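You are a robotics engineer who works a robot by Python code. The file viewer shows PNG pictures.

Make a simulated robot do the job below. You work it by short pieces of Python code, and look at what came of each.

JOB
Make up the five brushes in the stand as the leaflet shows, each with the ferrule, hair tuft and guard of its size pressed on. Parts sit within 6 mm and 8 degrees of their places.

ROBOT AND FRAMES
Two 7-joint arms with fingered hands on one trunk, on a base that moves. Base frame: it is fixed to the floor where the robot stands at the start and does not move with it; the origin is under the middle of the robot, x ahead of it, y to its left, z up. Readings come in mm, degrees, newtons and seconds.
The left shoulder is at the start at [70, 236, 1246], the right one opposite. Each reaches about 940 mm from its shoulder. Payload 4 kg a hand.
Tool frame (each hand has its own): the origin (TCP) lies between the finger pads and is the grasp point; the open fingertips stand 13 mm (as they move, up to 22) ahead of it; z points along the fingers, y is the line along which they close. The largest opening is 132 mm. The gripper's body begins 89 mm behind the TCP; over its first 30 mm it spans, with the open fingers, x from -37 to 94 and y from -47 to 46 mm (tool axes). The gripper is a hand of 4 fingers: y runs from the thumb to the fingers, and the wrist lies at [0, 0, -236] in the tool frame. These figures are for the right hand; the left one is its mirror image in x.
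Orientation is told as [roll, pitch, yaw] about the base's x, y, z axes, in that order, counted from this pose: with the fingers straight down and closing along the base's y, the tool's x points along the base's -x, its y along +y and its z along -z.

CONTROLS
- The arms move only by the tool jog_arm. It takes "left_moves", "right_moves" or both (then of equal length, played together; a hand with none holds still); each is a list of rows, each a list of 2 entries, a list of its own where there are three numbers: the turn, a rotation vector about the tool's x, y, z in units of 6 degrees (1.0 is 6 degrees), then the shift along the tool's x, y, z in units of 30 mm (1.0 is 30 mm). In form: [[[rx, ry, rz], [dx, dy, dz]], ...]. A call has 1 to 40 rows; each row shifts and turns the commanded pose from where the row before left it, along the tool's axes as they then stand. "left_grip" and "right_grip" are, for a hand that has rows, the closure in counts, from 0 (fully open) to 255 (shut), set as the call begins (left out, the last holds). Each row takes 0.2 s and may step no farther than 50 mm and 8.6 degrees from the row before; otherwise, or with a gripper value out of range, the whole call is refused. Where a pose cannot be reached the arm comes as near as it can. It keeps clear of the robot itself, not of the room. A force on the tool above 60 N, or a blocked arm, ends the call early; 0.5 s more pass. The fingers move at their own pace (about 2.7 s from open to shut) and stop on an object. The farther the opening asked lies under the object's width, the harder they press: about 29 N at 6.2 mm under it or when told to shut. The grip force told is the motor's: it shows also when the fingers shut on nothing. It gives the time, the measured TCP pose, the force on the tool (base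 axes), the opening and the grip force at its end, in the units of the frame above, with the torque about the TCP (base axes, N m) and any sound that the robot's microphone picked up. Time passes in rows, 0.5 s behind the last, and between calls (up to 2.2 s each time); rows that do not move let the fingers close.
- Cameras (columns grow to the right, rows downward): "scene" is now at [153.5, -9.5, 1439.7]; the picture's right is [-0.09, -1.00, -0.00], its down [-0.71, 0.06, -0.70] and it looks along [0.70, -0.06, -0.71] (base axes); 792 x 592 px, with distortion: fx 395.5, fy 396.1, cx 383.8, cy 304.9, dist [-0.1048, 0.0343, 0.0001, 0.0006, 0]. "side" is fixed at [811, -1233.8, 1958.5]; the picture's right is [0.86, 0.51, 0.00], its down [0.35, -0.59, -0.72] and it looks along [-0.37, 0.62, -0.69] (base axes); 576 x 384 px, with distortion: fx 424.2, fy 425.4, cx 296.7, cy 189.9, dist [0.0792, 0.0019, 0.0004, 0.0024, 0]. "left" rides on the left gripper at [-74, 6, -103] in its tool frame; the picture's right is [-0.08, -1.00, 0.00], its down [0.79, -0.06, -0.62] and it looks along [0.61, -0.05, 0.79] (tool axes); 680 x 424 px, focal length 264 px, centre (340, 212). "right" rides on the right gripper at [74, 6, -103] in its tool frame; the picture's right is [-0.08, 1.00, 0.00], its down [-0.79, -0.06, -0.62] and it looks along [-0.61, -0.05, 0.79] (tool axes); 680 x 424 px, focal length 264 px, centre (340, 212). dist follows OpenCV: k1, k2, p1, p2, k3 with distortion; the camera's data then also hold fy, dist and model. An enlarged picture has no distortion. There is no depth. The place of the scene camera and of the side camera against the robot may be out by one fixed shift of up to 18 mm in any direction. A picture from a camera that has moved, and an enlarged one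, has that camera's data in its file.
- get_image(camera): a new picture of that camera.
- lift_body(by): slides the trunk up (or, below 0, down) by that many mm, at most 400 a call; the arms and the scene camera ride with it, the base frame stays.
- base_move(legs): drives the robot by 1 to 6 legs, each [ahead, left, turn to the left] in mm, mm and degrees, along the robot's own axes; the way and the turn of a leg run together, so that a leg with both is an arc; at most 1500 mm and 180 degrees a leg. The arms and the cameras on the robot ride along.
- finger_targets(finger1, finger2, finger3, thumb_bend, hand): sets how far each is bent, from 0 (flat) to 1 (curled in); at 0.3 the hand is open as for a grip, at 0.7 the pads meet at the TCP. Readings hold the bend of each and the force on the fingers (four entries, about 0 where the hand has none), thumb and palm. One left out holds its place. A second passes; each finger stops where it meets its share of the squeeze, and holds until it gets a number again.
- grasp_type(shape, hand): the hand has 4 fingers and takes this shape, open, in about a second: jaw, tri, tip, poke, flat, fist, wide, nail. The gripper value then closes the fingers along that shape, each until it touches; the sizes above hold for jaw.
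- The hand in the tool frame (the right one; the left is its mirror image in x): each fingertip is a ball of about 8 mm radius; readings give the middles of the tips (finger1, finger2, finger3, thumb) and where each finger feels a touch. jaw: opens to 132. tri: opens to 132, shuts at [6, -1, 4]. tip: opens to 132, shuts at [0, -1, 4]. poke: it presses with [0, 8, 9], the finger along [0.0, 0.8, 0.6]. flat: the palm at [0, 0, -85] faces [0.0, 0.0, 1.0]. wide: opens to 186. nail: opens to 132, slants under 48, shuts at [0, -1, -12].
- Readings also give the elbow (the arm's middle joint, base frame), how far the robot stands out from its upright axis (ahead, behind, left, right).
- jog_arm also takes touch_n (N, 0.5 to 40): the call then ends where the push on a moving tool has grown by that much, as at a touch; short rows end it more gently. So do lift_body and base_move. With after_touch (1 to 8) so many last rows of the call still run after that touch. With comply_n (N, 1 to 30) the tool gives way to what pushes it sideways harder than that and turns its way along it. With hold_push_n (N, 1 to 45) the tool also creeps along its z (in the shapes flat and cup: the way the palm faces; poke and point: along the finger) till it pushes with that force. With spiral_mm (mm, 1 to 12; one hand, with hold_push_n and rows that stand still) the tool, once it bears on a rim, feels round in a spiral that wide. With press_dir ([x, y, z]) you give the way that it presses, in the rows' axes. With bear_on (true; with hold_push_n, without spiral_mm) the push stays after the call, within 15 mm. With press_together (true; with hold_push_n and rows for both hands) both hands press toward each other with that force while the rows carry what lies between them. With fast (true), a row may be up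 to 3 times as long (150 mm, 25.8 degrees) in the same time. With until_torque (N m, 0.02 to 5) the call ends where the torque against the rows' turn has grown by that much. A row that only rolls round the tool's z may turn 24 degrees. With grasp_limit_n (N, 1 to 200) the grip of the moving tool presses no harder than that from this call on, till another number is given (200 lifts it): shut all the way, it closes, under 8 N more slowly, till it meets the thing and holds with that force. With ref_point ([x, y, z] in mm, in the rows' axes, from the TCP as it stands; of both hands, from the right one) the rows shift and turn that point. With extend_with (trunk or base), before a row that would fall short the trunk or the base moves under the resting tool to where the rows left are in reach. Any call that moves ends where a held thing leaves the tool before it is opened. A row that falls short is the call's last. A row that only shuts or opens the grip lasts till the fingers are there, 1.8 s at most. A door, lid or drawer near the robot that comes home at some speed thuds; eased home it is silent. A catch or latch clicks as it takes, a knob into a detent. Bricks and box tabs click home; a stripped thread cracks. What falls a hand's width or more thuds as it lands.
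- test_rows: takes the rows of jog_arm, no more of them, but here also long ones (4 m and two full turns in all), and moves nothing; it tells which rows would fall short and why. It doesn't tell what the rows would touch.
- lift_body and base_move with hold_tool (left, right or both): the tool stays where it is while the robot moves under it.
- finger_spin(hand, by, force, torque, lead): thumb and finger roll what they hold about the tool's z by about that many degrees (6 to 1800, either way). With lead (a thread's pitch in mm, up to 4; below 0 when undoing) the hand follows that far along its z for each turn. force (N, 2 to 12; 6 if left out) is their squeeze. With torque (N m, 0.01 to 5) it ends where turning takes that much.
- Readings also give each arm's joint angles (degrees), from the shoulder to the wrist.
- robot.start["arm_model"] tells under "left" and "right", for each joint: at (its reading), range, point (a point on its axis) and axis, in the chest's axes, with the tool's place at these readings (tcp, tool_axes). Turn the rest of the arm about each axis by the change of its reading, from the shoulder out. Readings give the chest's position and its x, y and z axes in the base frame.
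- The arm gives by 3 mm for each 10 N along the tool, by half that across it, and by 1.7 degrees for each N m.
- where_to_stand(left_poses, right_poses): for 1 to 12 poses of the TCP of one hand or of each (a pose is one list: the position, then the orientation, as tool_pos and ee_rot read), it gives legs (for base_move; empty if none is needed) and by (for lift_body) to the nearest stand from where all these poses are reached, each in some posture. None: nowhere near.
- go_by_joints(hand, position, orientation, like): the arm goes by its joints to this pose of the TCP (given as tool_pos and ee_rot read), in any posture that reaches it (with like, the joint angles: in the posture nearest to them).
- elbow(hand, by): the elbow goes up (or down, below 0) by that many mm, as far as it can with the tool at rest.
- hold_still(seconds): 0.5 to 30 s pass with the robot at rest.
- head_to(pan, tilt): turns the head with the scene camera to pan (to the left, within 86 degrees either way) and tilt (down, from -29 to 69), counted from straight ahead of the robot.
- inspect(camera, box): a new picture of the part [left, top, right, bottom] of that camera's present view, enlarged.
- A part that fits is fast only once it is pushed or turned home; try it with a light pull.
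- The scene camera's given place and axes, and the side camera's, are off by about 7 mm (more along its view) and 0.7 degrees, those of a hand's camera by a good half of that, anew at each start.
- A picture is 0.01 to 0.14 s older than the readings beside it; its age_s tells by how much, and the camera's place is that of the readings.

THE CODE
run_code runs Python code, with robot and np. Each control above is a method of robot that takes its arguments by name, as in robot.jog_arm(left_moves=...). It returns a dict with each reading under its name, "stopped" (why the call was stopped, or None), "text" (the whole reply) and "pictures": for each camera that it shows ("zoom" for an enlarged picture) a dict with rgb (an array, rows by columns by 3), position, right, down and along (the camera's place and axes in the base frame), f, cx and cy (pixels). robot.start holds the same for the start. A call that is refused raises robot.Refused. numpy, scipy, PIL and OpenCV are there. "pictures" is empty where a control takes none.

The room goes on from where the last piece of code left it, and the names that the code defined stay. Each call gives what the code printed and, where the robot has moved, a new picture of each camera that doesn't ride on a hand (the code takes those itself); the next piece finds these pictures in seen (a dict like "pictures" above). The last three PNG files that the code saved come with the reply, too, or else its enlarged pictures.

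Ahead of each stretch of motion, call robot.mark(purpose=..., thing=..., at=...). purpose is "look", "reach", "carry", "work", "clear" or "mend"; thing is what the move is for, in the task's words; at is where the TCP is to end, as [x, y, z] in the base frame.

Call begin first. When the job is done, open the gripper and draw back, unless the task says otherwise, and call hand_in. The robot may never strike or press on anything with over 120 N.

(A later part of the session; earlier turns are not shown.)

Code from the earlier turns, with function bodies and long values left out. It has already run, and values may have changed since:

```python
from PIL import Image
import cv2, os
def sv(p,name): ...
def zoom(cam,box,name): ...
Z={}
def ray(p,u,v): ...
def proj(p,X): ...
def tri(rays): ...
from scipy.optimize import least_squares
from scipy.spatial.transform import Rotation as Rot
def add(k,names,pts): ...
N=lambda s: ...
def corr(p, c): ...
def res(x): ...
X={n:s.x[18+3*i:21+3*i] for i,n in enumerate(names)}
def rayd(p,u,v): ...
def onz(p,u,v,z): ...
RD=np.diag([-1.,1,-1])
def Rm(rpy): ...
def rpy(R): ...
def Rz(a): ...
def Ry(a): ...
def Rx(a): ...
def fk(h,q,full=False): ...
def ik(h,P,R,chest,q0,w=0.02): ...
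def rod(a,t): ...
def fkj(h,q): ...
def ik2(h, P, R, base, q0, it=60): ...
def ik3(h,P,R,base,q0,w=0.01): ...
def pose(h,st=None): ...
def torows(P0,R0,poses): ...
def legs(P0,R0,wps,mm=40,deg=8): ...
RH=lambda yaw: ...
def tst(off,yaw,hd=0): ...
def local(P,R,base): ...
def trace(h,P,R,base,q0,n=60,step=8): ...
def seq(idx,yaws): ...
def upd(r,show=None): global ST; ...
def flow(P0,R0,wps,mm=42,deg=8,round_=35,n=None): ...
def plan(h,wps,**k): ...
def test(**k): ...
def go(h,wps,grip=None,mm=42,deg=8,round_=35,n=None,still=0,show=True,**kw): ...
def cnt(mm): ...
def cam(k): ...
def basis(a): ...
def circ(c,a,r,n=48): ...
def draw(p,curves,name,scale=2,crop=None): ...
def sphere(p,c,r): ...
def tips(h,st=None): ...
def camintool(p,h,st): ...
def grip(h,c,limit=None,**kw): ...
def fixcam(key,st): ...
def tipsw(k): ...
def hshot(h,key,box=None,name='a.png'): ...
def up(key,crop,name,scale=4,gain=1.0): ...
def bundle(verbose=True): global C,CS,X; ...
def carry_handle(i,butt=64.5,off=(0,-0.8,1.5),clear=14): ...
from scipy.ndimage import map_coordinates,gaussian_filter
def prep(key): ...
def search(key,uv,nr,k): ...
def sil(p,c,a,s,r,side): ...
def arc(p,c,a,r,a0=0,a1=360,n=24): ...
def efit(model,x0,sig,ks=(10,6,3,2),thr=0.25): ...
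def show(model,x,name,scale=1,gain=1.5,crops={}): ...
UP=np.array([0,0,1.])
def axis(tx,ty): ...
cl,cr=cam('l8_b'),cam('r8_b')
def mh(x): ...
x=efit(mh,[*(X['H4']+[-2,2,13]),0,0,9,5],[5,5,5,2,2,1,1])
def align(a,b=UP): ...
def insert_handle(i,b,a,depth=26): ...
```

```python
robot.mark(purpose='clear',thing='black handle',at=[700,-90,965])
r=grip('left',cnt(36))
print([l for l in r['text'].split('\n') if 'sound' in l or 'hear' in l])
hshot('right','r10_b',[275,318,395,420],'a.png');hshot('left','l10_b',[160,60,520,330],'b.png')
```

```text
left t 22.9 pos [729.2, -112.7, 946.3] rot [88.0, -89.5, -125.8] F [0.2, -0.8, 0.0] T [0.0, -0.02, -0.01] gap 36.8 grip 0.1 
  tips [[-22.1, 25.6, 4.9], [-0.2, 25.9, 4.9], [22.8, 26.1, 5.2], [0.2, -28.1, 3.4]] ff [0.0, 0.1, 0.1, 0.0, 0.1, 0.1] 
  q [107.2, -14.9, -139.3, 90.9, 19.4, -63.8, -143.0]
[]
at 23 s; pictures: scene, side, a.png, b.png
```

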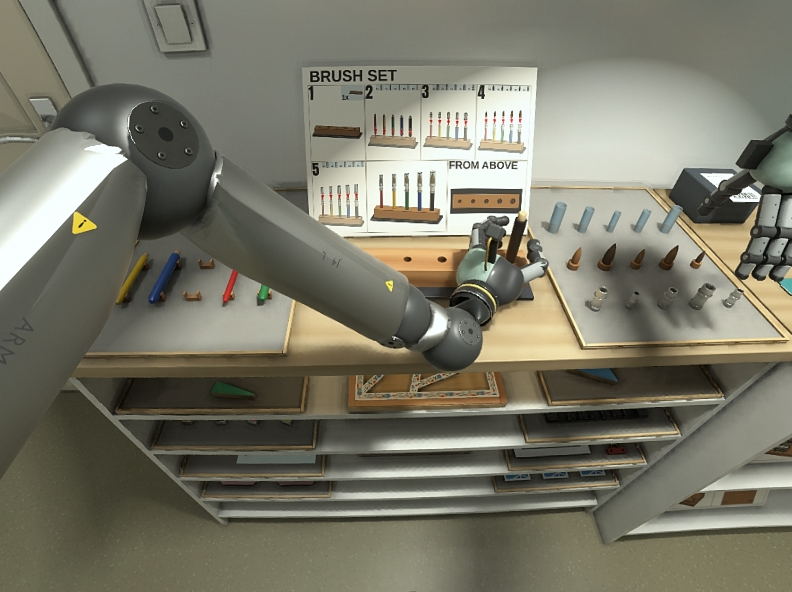

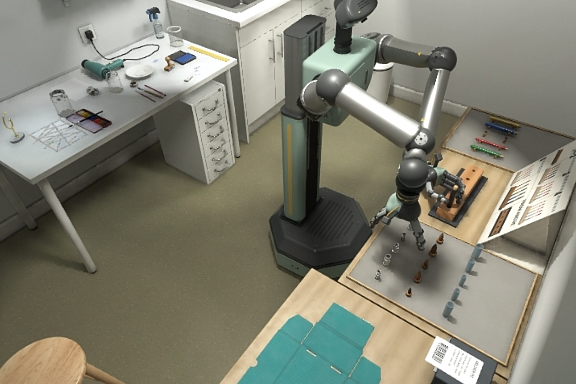

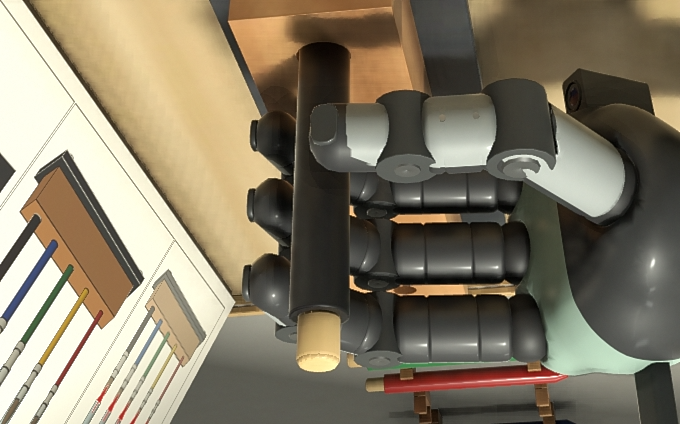

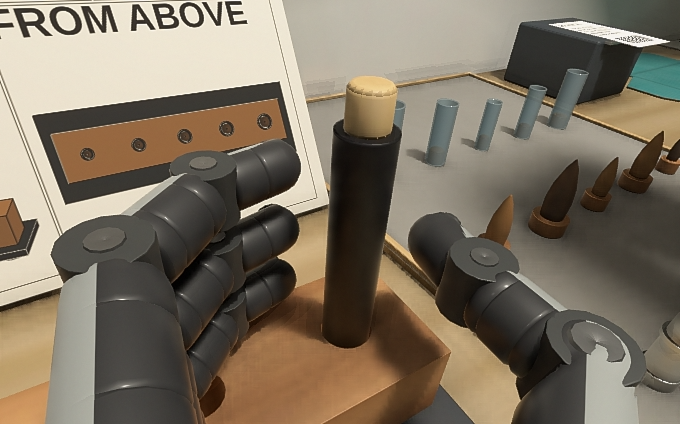

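```python
COL=['red','yellow','green','blue','black']
RAD=[4.9,5.9,6.9,7.9,8.9]
hd=Rz(-3.9)@[1,0,0]
EE={3:np.array([836.2,459.8,881.5]),2:np.array([823.3,280.5,880.4]),0:np.array([827.5,340.4,878.4]),1:np.array([840.4,519.6,879.4])}
def gpt(i):return EE[i]-61.3*hd+[0,0.8,2.3]
RG=Rz(-3.9)@RD
def to_handle(i,h=26):
    P,R=pose('left');g=gpt(i)
    robot.mark(purpose='reach',thing=COL[i]+' handle',at=g.tolist())
    r=go('left',[(P-48*R[:,2]+[0,0,22],R),(g+[0,0,75],RG),(g+[0,0,h],RG)],grip=cnt(2*RAD[i]+17),round_=28)
    key='lp%d_a'%i;p=hshot('left',key,[200,20,500,310])
    E=EE[i]
    draw(p,[circ(E-hd*s_,hd,r_) for s_,r_ in ((0,RAD[i]*.62),(12,RAD[i]),(61,RAD[i]),(116,RAD[i]))]+[sphere(p,c,8) for c in tipsw(key)],'a.png',2,[130,0,560,424])
    print('toolP',p['toolP'],'goal',g)
    return p
p=to_handle(3)
```

```text
left t 26.9 pos [776.3, 467.9, 910.0] rot [0.3, 0.0, -4.1] F [0.4, -0.5, 0.5] T [-0.02, -0.01, -0.02] gap 31.7 grip 0.1 
  tips [[-22.8, 24.9, 6.2], [0.7, 25.7, 5.9], [23.0, 24.2, 5.9], [-0.3, -25.3, 4.0]] ff [0.1, 0.0, 0.1, 0.0, 0.1, 0.1] 
  q [117.8, 24.2, -134.7, 62.3, -73.0, 36.6, -150.0]
toolP [776.53 467.69 910.06] goal [775.04 464.77 883.8 ]
at 27 s; pictures: scene, side, a.png
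```

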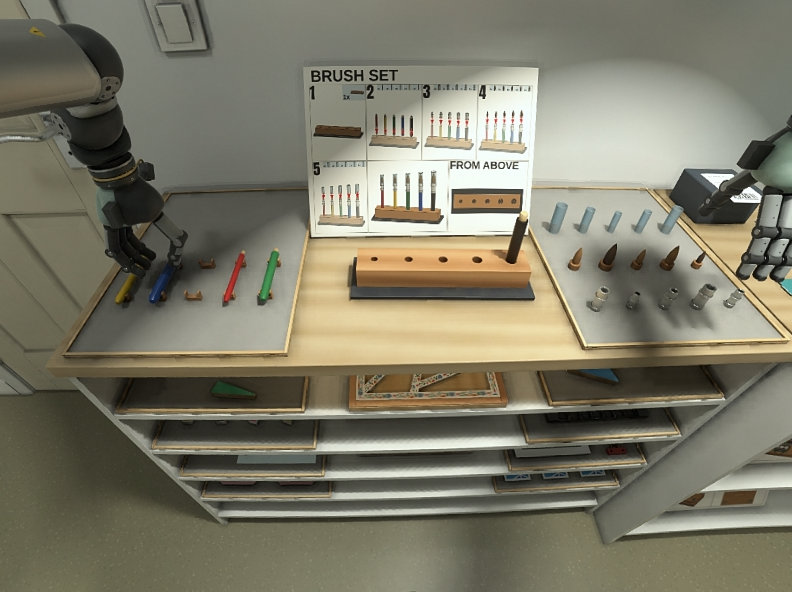

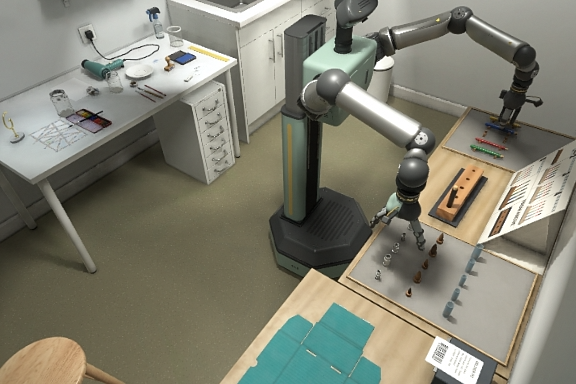

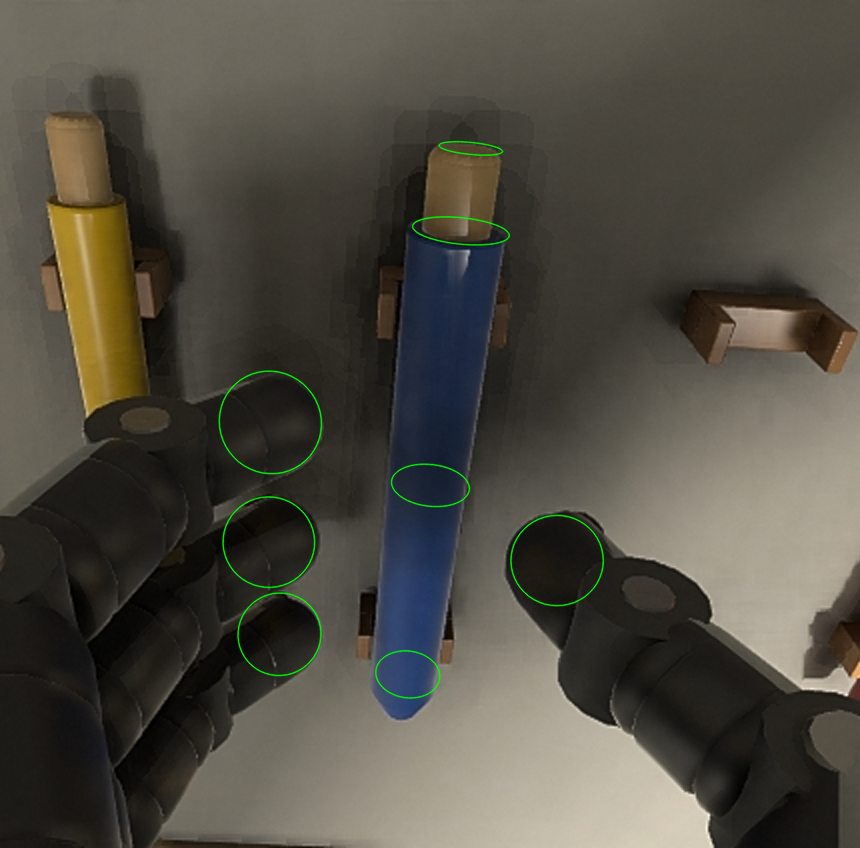

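```python
def est(h,key):
    p=Z[key];return p['toolP'],p['toolR']
def goto_rel(h,key,wps,**k):
    """move by the difference to the pose at which picture key was taken"""
    P,R=est(h,key);kw={a:k.pop(a) for a in list(k) if a not in('mm','deg','round_','n')}
    rows=torows(P,R,flow(P,R,wps,**k));assert test(**{h+'_moves':rows})
    return upd(robot.jog_arm(**{h+'_moves':rows},**kw),[h])
def fit_lying(i):
    key='lp%d_a'%i;p=cam(key);E=EE[i]
    def m(x):
        e=E+[x[0],x[1],0];a=Rz(-3.9+x[2])@[-1,0,0]
        return [(key,p,sil(p,e,a,np.concatenate([np.linspace(13,19,4),np.linspace(34,92,12)]),RAD[i]+x[3],sd)) for sd in(1,-1)]+[(key,p,arc(p,e+12*a,a,RAD[i]+x[3],-70,70,9))]
    x=efit(m,[0,0,0,0],[2,2,1,.3],ks=(6,4,2));print(x);show(m,x,'b.png')
    return E+[x[0],x[1],0],-3.9+x[2]
def pick_handle(i,e,yaw):
    g=e-61.3*(Rz(yaw)@[1,0,0])+[0,0.8,2.3]
    goto_rel('left','lp%d_a'%i,[(g,Rz(yaw)@RD)],mm=11)
    r=grip('left',255,16);print(r.get('left_touch'))
    hshot('left','lg%d_a'%i,[200,40,500,330],'a.png')
e,yw=fit_lying(3);print(e,yw)
if np.linalg.norm(e-EE[3])<3: pick_handle(3,e,yw)
```

```text
fit rms 0.82 inliers 31/41
[-0.46  0.72 -0.02  0.23]
[835.74 460.52 881.5 ] -3.916265546768975
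left t 28.3 pos [772.0, 464.3, 884.9] rot [0.0, -0.1, -3.9] F [0.5, 0.4, 0.4] T [-0.02, 0.0, 0.01] gap 31.7 grip 0.1 
  tips [[-22.8, 24.9, 6.2], [0.7, 25.7, 5.9], [23.0, 24.2, 5.9], [-0.3, -25.3, 4.0]] ff [0.0, 0.0, 0.1, 0.0, 0.0, 0.0] 
  q [115.7, 25.7, -133.3, 64.6, -70.8, 33.9, -147.8]
left t 30.1 pos [772.0, 464.8, 884.7] rot [-0.1, 0.0, -3.9] F [0.7, 1.1, 0.2] T [0.02, 0.02, 0.0] gap 11.5 grip 15.8 
  tips [[-22.6, 13.0, 5.2], [-0.1, 13.5, 4.2], [22.8, 13.3, 5.4], [-0.2, -13.4, 2.8]] ff [5.4, 5.2, 5.3, 0.0, 14.2, 0.1] 
  q [115.7, 25.7, -133.4, 64.6, -70.8, 33.9, -147.8]
[[-22.7, 8.0, 4.8], [-0.3, 8.8, 4.0], [23.1, 9.1, 4.0], [0.3, -8.0, 1.2]]
at 30 s; pictures: scene, side, b.png, a.png
```

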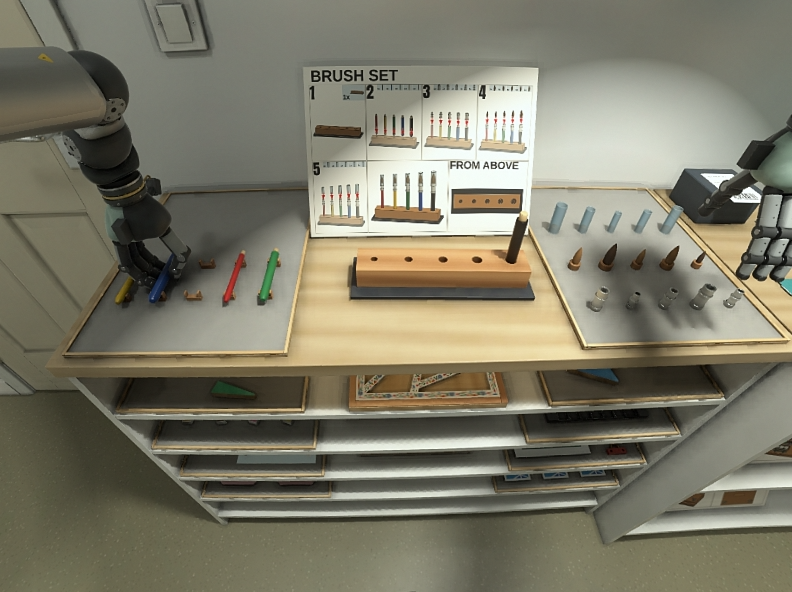

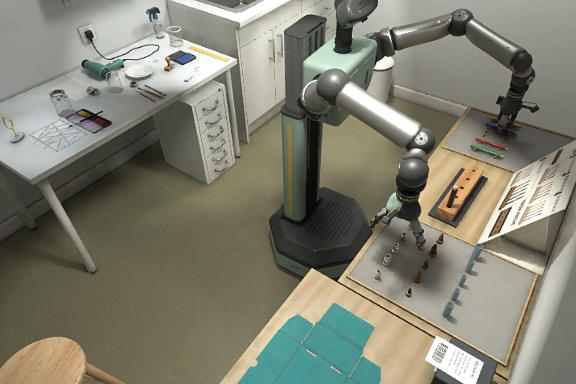

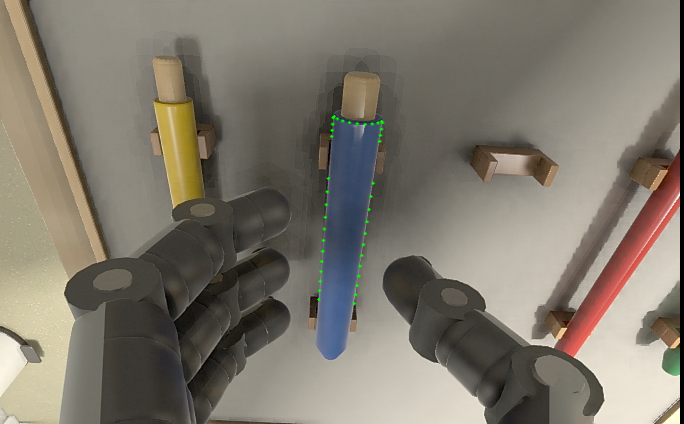

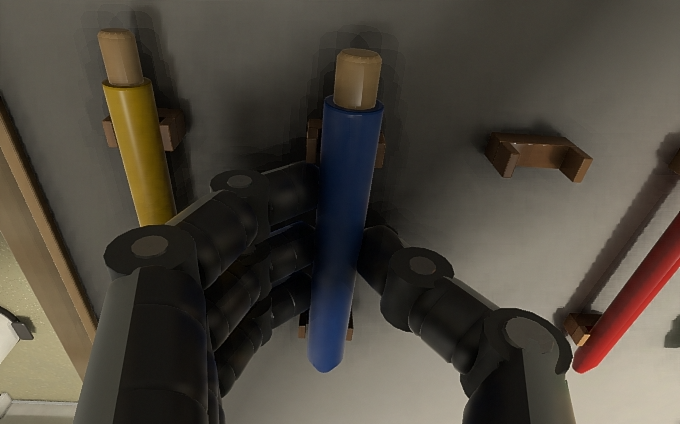

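```python
def boxat(p,pts,pad):
    uv=proj(p,np.array(pts));a=uv.min(0)-pad;b=uv.max(0)+pad
    return [int(max(0,a[0])),int(max(0,a[1])),int(min(p['rgb'].shape[1],b[0])),int(min(p['rgb'].shape[0],b[1]))]
def anchor(key,c,r,arcs=((0,360),),ks=(8,4,2),a=UP):
    """shift the camera sideways so that a known circle fits"""
    p=cam(key)
    def sh(x):q=dict(p);q['position']=p['position']+p['right']*x[0]+p['down']*x[1];return q
    m=lambda x:[(key,sh(x),arc(p,c,a,x[2],a0,a1,20)) for a0,a1 in arcs]
    x=efit(m,[0,0,r],[2,2,.4],ks=ks);print(key,'anchor',x);return sh(x)
def measure_handle(i,rarcs=((0,360),)):
    H=X['H%d'%i];kl='lh%d_b'%i;kr='rh%d_b'%i
    hshot('left',kl,[230,70,480,330],'a.png')
    pr=hshot('right','rh%d'%i,None,'a.png');hshot('right',kr,boxat(pr,[H,H+[0,0,60]],22),'b.png')
    cl=anchor(kl,H,RAD[i]+.8,((-110,110),));cr=anchor(kr,H,RAD[i]+.8,rarcs)
    P,R=est('left',kl);b0=P+R@[64.5,0,2]
    def m(x):
        b=x[:3];a=axis(*x[3:5]);r=x[5];M=[]
        for sd in(1,-1):
            M+=[(kl,cl,sil(cl,b,a,np.linspace(12,28,8),r,sd)),(kl,cl,sil(cl,b,a,np.linspace(96,112,8),r,sd)),(kr,cr,sil(cr,b,a,np.linspace(12,34,10),r,sd))]
        M+=[(kr,cr,arc(cr,b,a,r*.56,-70,70,9)),(kl,cl,arc(cl,b+a*114.5,a,r,-70,70,9))]
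        return M
    x=efit(m,[*b0,0,0,RAD[i]],[4,4,4,2,2,.3])
    show(lambda x:m(x)+[(kl,cl,arc(cl,H,UP,RAD[i]+.8)),(kr,cr,arc(cr,H,UP,RAD[i]+.8))],x,'a.png')
    print('offset',x[:3]-H,'tilt',x[3:5],'r',x[5],'guess',b0-H);return x
r=carry_handle(3,off=(0,0,2));x=measure_handle(3)
```

```text
left t 33.9 pos [730.9, -53.2, 982.2] rot [163.0, -89.8, 164.8] F [-0.5, 0.3, -1.1] T [0.03, 0.03, -0.03] gap 11.2 grip 15.6 
  tips [[-22.6, 13.0, 5.2], [-0.1, 13.5, 4.2], [22.8, 13.3, 5.4], [-0.2, -13.4, 2.8]] ff [5.1, 5.1, 5.0, 0.0, 14.7, 0.0] 
  q [115.3, -9.6, -136.8, 101.9, 6.6, -69.7, -130.9]
fit rms 0.23 inliers 20/20
lh3_b anchor [ 0.08 -0.35  8.44]
fit rms 0.32 inliers 11/20
rh3_b anchor [0.09 0.29 8.29]
fit rms 0.65 inliers 49/70
offset [ 0.73  1.46 13.39] tilt [ 0.09 -0.15] r 7.947266383229982 guess [ 0.39  1.86 13.51]
at 34 s; pictures: scene, side, b.png, a.png
```

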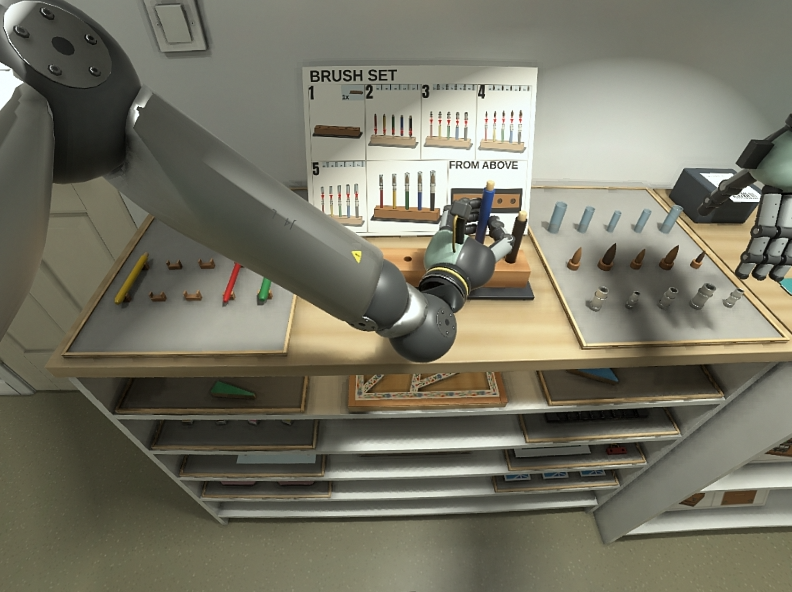

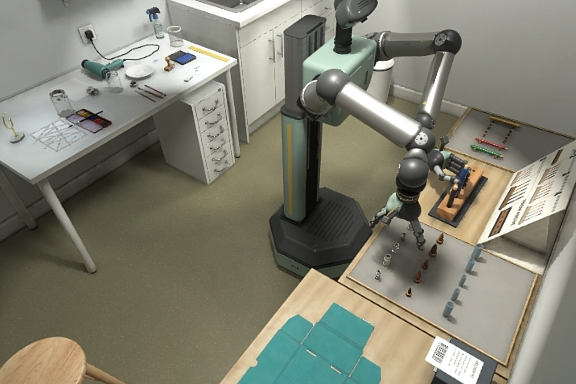

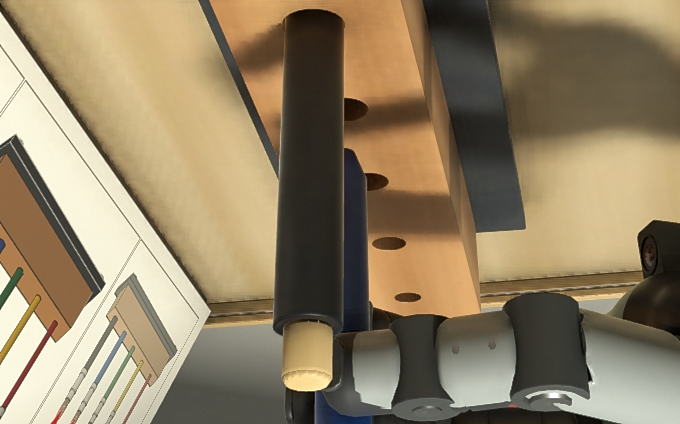

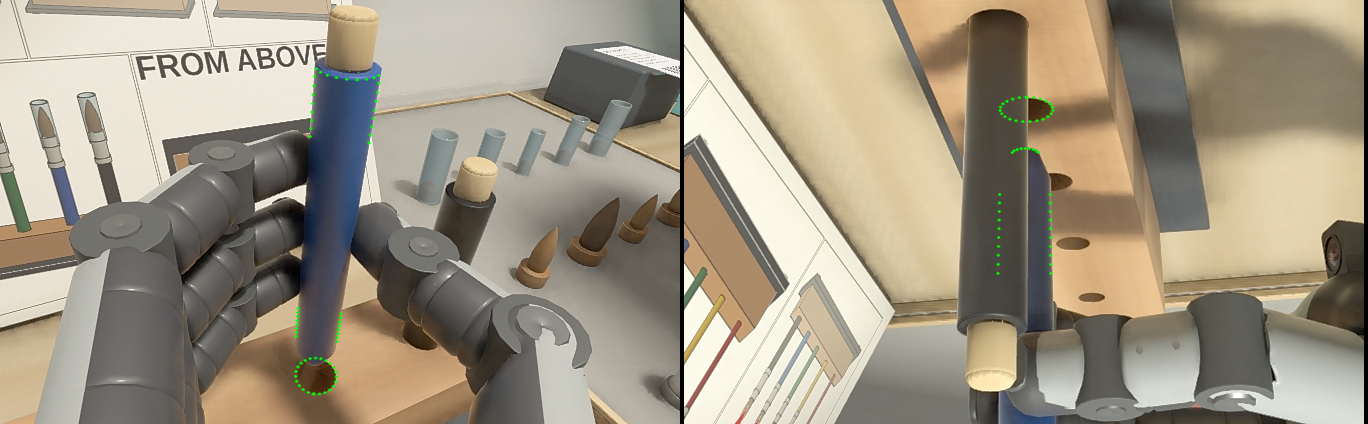

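```python
r=insert_handle(3,x[:3],axis(*x[3:5]),27)
hshot('left','tmp'.replace('tmp','lt_b'),[230,70,480,330],'a.png')
```

```text
left t 35.9 pos [732.1, -58.2, 942.4] rot [-178.5, -90.0, 146.3] F [0.2, 2.5, -0.1] T [0.08, -0.01, 0.0] gap 11.2 grip 16.4 
  tips [[-22.6, 13.0, 5.2], [-0.1, 13.5, 4.2], [22.8, 13.3, 5.4], [-0.2, -13.4, 2.8]] ff [5.0, 5.6, 6.4, 0.0, 14.7, 0.0] 
  q [112.2, -14.5, -142.0, 98.3, 9.4, -71.8, -128.7]
at 36 s; pictures: scene, side, a.png
```

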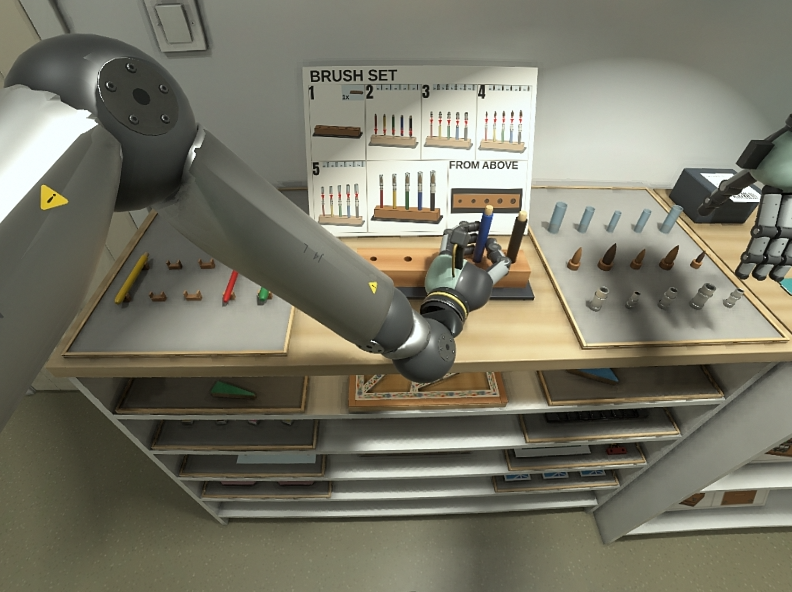

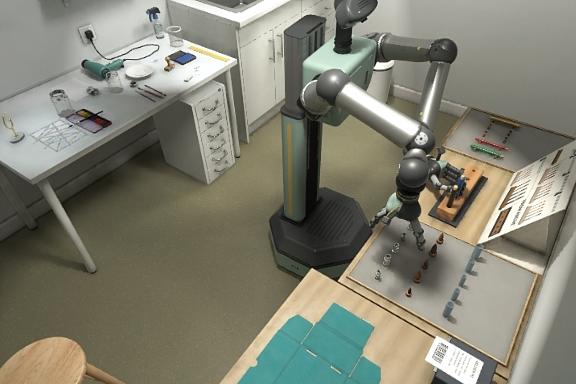

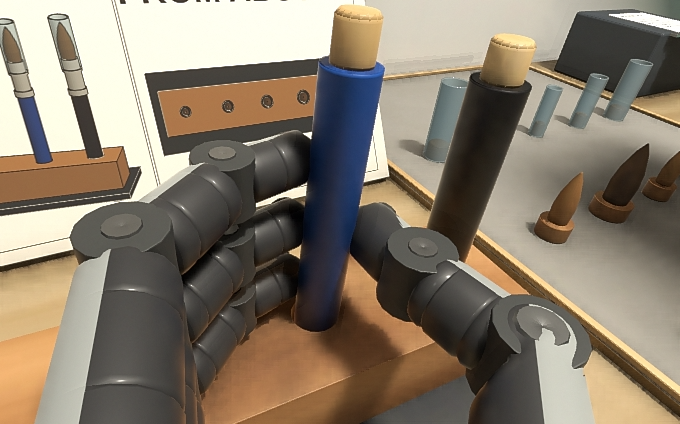

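```python
def release_handle(i):
    P,R=pose('left')
    robot.mark(purpose='clear',thing=COL[i]+' handle',at=(P-48*R[:,2]+[0,0,22]).tolist())
    r=grip('left',cnt(2*RAD[i]+17));hshot('left','lr%d_b'%i,[230,70,480,330],'c.png')
release_handle(3)
p=to_handle(2)
e,yw=fit_lying(2);print(e,yw)
```

```text
left t 37.3 pos [731.4, -58.9, 942.6] rot [-119.8, -89.7, 87.6] F [-1.2, 0.3, -0.7] T [0.0, -0.02, -0.03] gap 31.3 grip 0.1 
  tips [[-23.5, 23.6, 4.9], [0.0, 25.2, 6.2], [22.5, 23.5, 6.2], [0.2, -25.2, 2.2]] ff [0.1, 0.0, 0.0, 0.1, 0.0, 0.0] 
  q [112.1, -14.6, -142.0, 98.1, 9.5, -71.8, -128.6]
left t 41.0 pos [761.4, 288.8, 908.5] rot [-0.1, -0.3, -3.7] F [0.7, -0.1, 0.5] T [0.02, -0.01, -0.02] gap 31.9 grip 0.1 
  tips [[-23.5, 23.6, 4.9], [0.0, 25.2, 6.2], [23.5, 23.0, 5.2], [0.2, -25.2, 2.2]] ff [0.0, 0.1, 0.1, 0.0, 0.0, 0.0] 
  q [116.8, 10.4, -127.0, 66.8, -70.8, 36.2, -129.4]
toolP [761.51 288.58 908.08] goal [762.14 285.47 882.7 ]
fit rms 0.49 inliers 36/41
[ 0.33  1.28 -0.09  0.08]
[823.63 281.78 880.4 ] -3.99129723776205
at 41 s; pictures: scene, side, c.png, a.png, b.png
```

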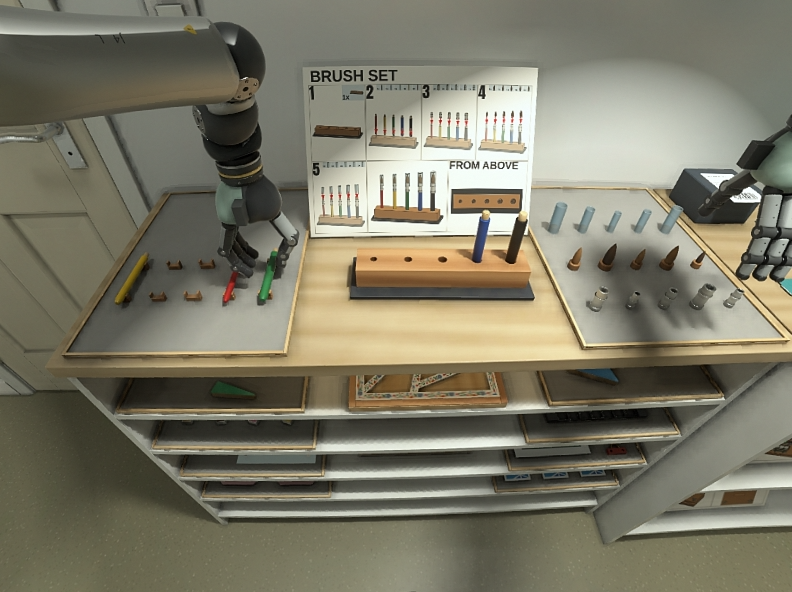

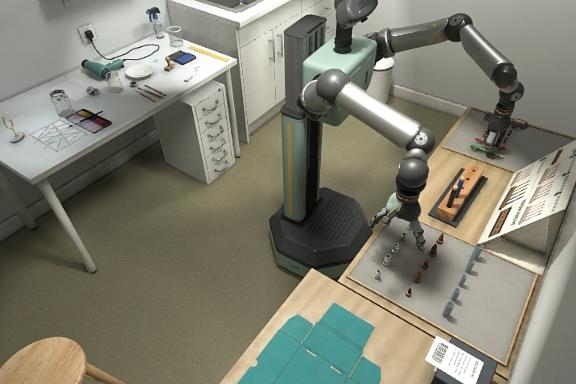

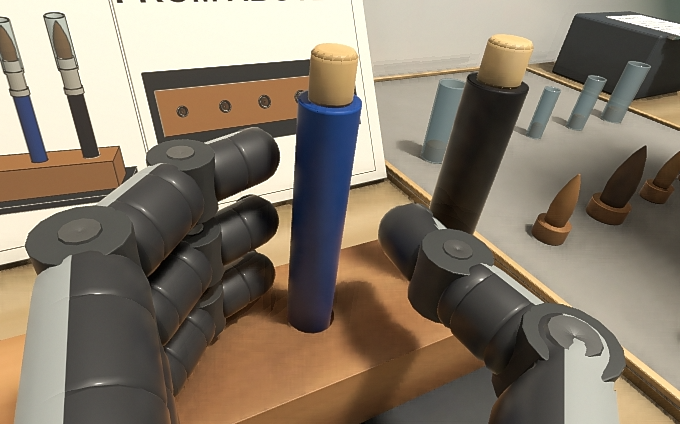

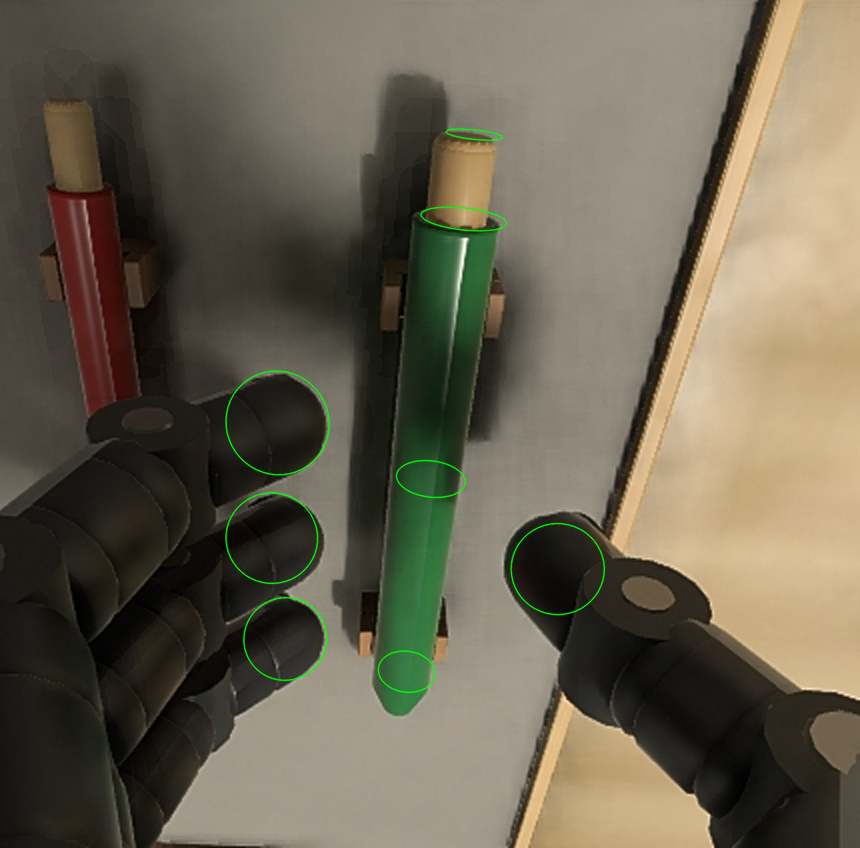

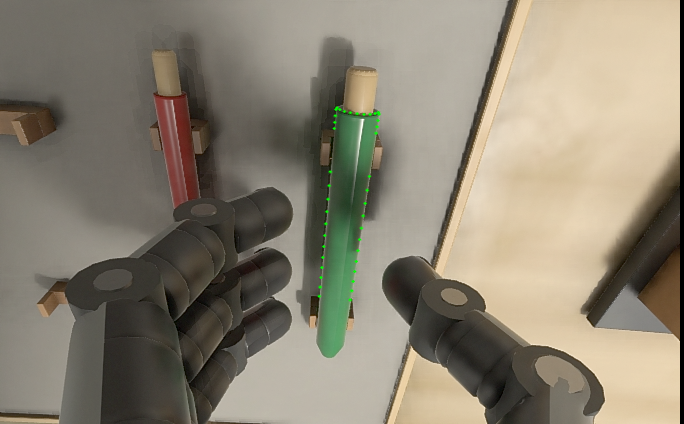

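```python
pick_handle(2,e-[0,0,0.7],yw)
```

```text
left t 42.2 pos [762.7, 285.5, 882.5] rot [-0.1, -0.3, -3.7] F [-0.6, 0.3, -0.1] T [0.0, -0.01, -0.01] gap 31.9 grip 0.0 
  tips [[-23.5, 23.6, 4.9], [0.0, 25.2, 6.2], [23.5, 23.0, 5.2], [0.2, -25.2, 2.2]] ff [0.0, 0.1, 0.0, 0.1, 0.0, 0.1] 
  q [114.4, 10.6, -126.9, 67.3, -69.0, 33.9, -128.1]
left t 43.9 pos [762.7, 285.7, 882.4] rot [-0.1, -0.3, -3.7] F [0.2, -0.3, 0.2] T [-0.02, -0.01, 0.03] gap 8.1 grip 16.1 
  tips [[-23.2, 10.5, 5.1], [-0.6, 11.5, 5.9], [23.0, 11.6, 5.0], [0.2, -13.8, 2.7]] ff [5.0, 5.4, 4.4, 0.1, 13.7, 0.0] 
  q [114.4, 10.6, -126.9, 67.3, -69.0, 33.9, -128.1]
[[-23.5, 5.6, 4.5], [0.2, 6.6, 4.1], [23.0, 6.3, 4.5], [0.0, -6.9, 2.1]]
at 44 s; pictures: scene, side, a.png
```

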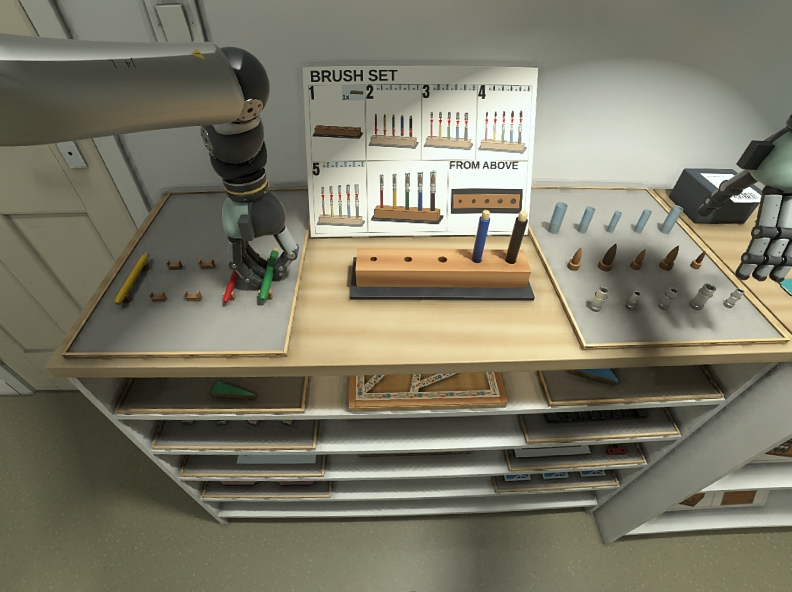

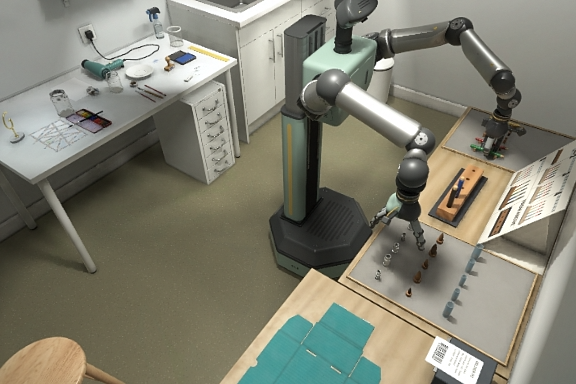

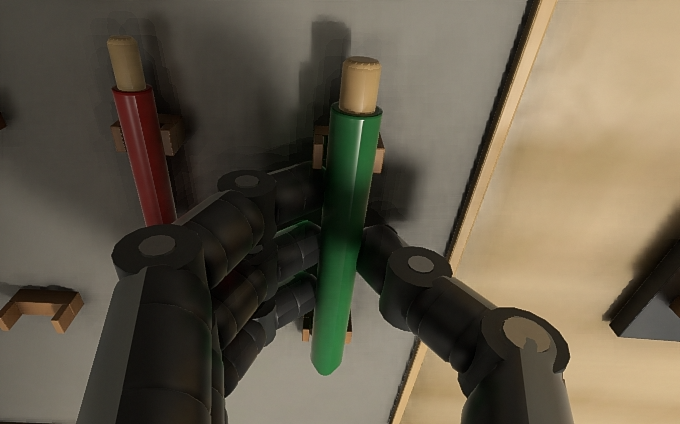

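```python
RAD=[5,6,7,8,9]
def measure_handle(i,ra=0,sides=(1,-1)):
    H=X['H%d'%i];kl='lh%d_b'%i;kr='rh%d_b'%i
    hshot('left',kl,[230,70,480,330],'a.png')
    pr=hshot('right','rh%d'%i,None,'a.png');hshot('right',kr,boxat(pr,[X['H2'],H,H+[0,0,60]],22),'b.png')
    cl=anchor(kl,H,RAD[i]+.45,((-110,110),));cr=anchor(kr,X['H%d'%ra],RAD[ra]+.45,((0,360),))
    P,R=est('left',kl);b0=P+R@[64.5,0,2]
    def m(x):
        b=x[:3];a=axis(*x[3:5]);r=x[5];M=[]
        for sd in(1,-1):
            M+=[(kl,cl,sil(cl,b,a,np.linspace(12,28,8),r,sd)),(kl,cl,sil(cl,b,a,np.linspace(96,112,8),r,sd))]
        for sd in sides:M+=[(kr,cr,sil(cr,b,a,np.linspace(12,34,10),r,sd))]
        M+=[(kl,cl,arc(cl,b+a*114.5,a,r,-70,70,9))]
        return M
    x=efit(m,[*b0,0,0,RAD[i]],[3,3,3,1,1,.1],ks=(7,5,3,2))
    show(lambda x:m(x)+[(kl,cl,arc(cl,H,UP,RAD[i]+.45)),(kr,cr,arc(cr,H,UP,RAD[i]+.45))],x,'a.png')
    print('offset',x[:3]-H,'tilt',x[3:5],'r',x[5],'guess',b0-H);return x
r=carry_handle(2,off=(0,0,2));x=measure_handle(2)
```

```text
left t 47.5 pos [734.2, 1.5, 982.4] rot [-22.3, -89.6, -3.9] F [0.3, -0.3, 0.6] T [0.0, -0.01, -0.01] gap 7.5 grip 15.9 
  tips [[-23.2, 10.5, 5.1], [-0.6, 11.5, 5.9], [22.9, 10.1, 4.5], [0.2, -13.8, 2.7]] ff [4.9, 5.5, 5.0, 0.0, 15.1, 0.0] 
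  q [118.4, -7.8, -135.3, 107.8, -16.0, -75.0, -109.4]
fit rms 0.29 inliers 19/20
lh2_b anchor [-0.9   0.54  7.12]
fit rms 0.69 inliers 17/20
rh2_b anchor [-0.59  0.5   4.86]
fit rms 0.57 inliers 47/61
offset [-2.71  0.8  12.52] tilt [-0.34  0.2 ] r 6.854785393119635 guess [-2.75  0.62 12.77]
at 48 s; pictures: scene, side, b.png, a.png
```

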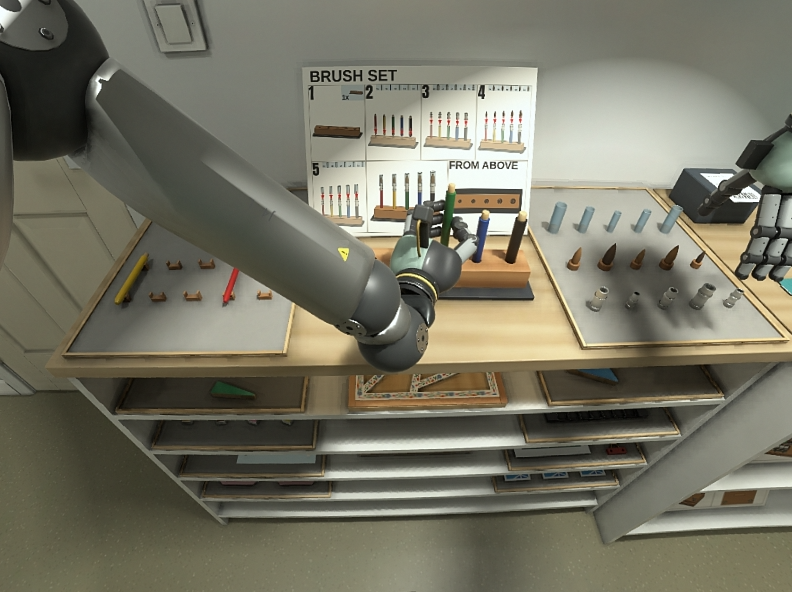

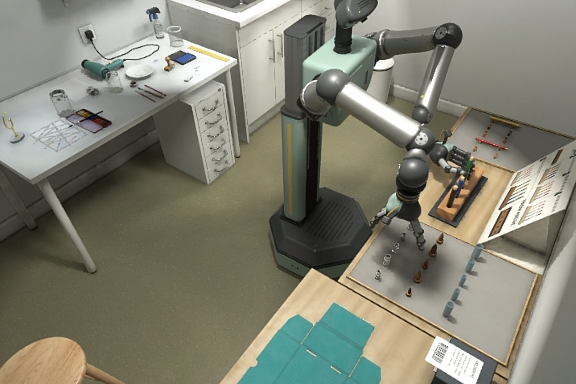

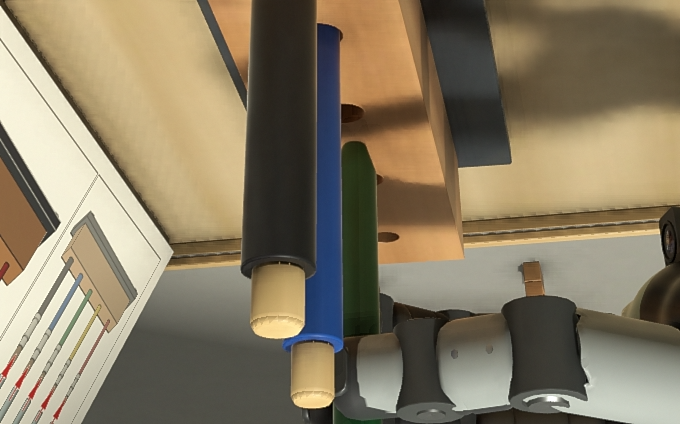

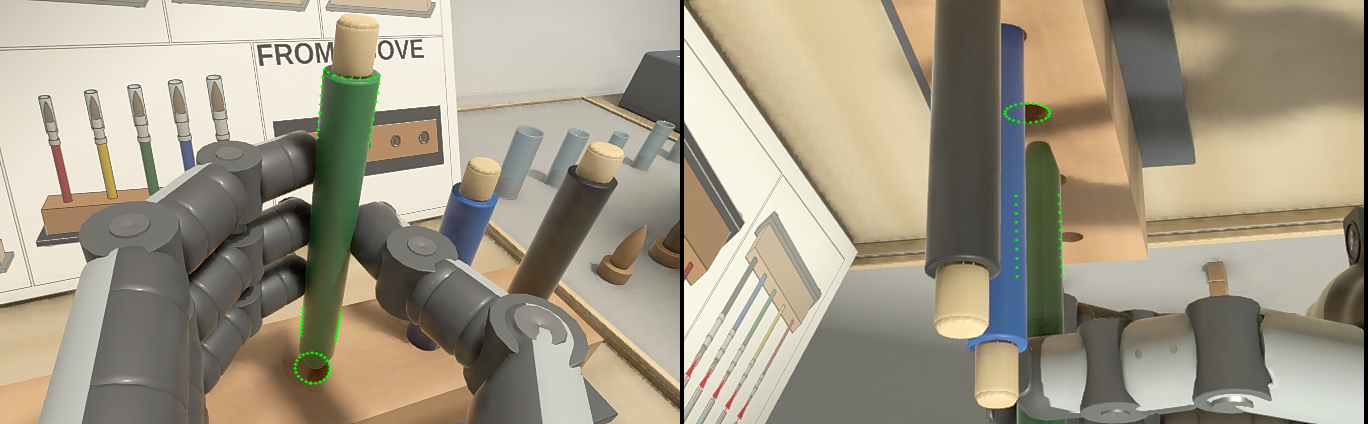

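```python
DR=np.array([1.3,-1.3,0])
P_=pose('left')[0]
r=insert_handle(2,x[:3]+DR,axis(*x[3:5]),27);print('moved',pose('left')[0]-P_,'wanted',(X['H2']-x[:3])[:2])
hshot('left','lt_b',[230,70,480,330],'a.png')
```

```text
left t 49.5 pos [736.7, -0.1, 943.5] rot [8.4, -89.2, -34.6] F [0.9, -0.2, -0.7] T [-0.04, -0.05, 0.03] gap 7.5 grip 15.5 
  tips [[-23.2, 10.5, 5.1], [-0.6, 11.5, 5.9], [22.9, 10.1, 4.5], [0.2, -13.8, 2.7]] ff [4.8, 5.6, 5.6, 0.1, 15.3, 0.0] 
  q [115.5, -12.0, -140.2, 104.7, -13.7, -76.2, -107.4]
moved [  2.5  -1.6 -38.9] wanted [ 2.71 -0.8 ]
at 50 s; pictures: scene, side, a.png
```

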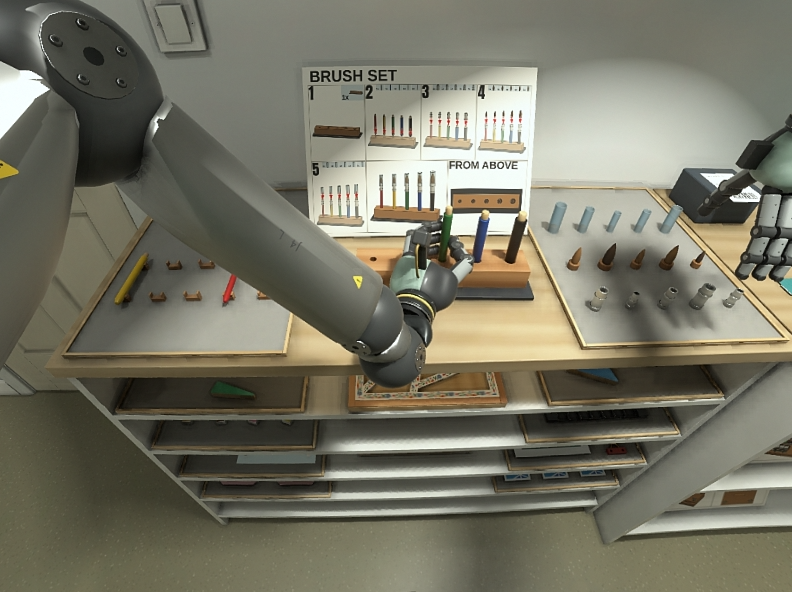

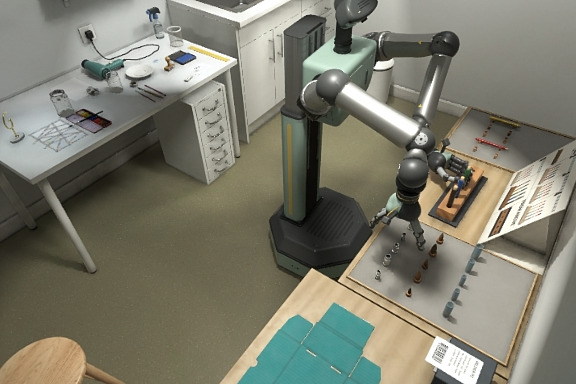

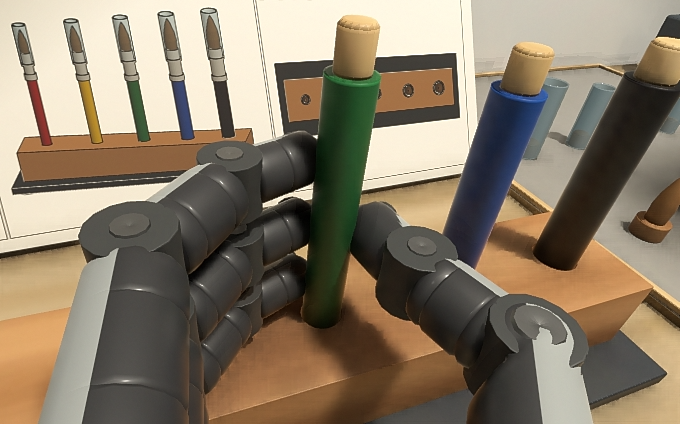

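```python
release_handle(2)
EE[1]+=[0,0.8,0]
p=to_handle(1)
e,yw=fit_lying(1);print(e,yw)
```

```text
left t 50.9 pos [736.0, 1.3, 942.8] rot [7.7, -89.0, -33.9] F [0.7, -0.7, -0.3] T [0.02, 0.01, 0.0] gap 30.7 grip 0.1 
  tips [[-22.6, 22.6, 5.3], [0.0, 23.1, 4.6], [23.0, 22.9, 4.9], [0.0, -25.2, 3.4]] ff [0.1, 0.0, 0.0, 0.0, 0.0, 0.0] 
  q [115.5, -11.9, -140.0, 104.8, -13.8, -76.1, -107.4]
left t 54.9 pos [780.6, 527.5, 906.7] rot [-0.1, -0.2, -4.0] F [0.0, -0.3, -0.3] T [-0.01, 0.0, 0.02] gap 29.4 grip 0.1 
  tips [[-22.6, 22.6, 5.3], [0.0, 23.1, 4.6], [22.9, 21.8, 4.9], [0.0, -25.2, 3.4]] ff [0.1, 0.0, 0.1, 0.0, 0.0, 0.0] 
  q [117.3, 26.3, -140.3, 56.9, -71.2, 40.2, -157.0]
toolP [780.99 527.07 906.68] goal [779.24 525.37 881.7 ]
fit rms 0.45 inliers 38/41
[ 0.01  0.08 -0.21  0.11]
[840.41 520.48 879.4 ] -4.107329560215251
at 55 s; pictures: scene, side, c.png, a.png, b.png
```

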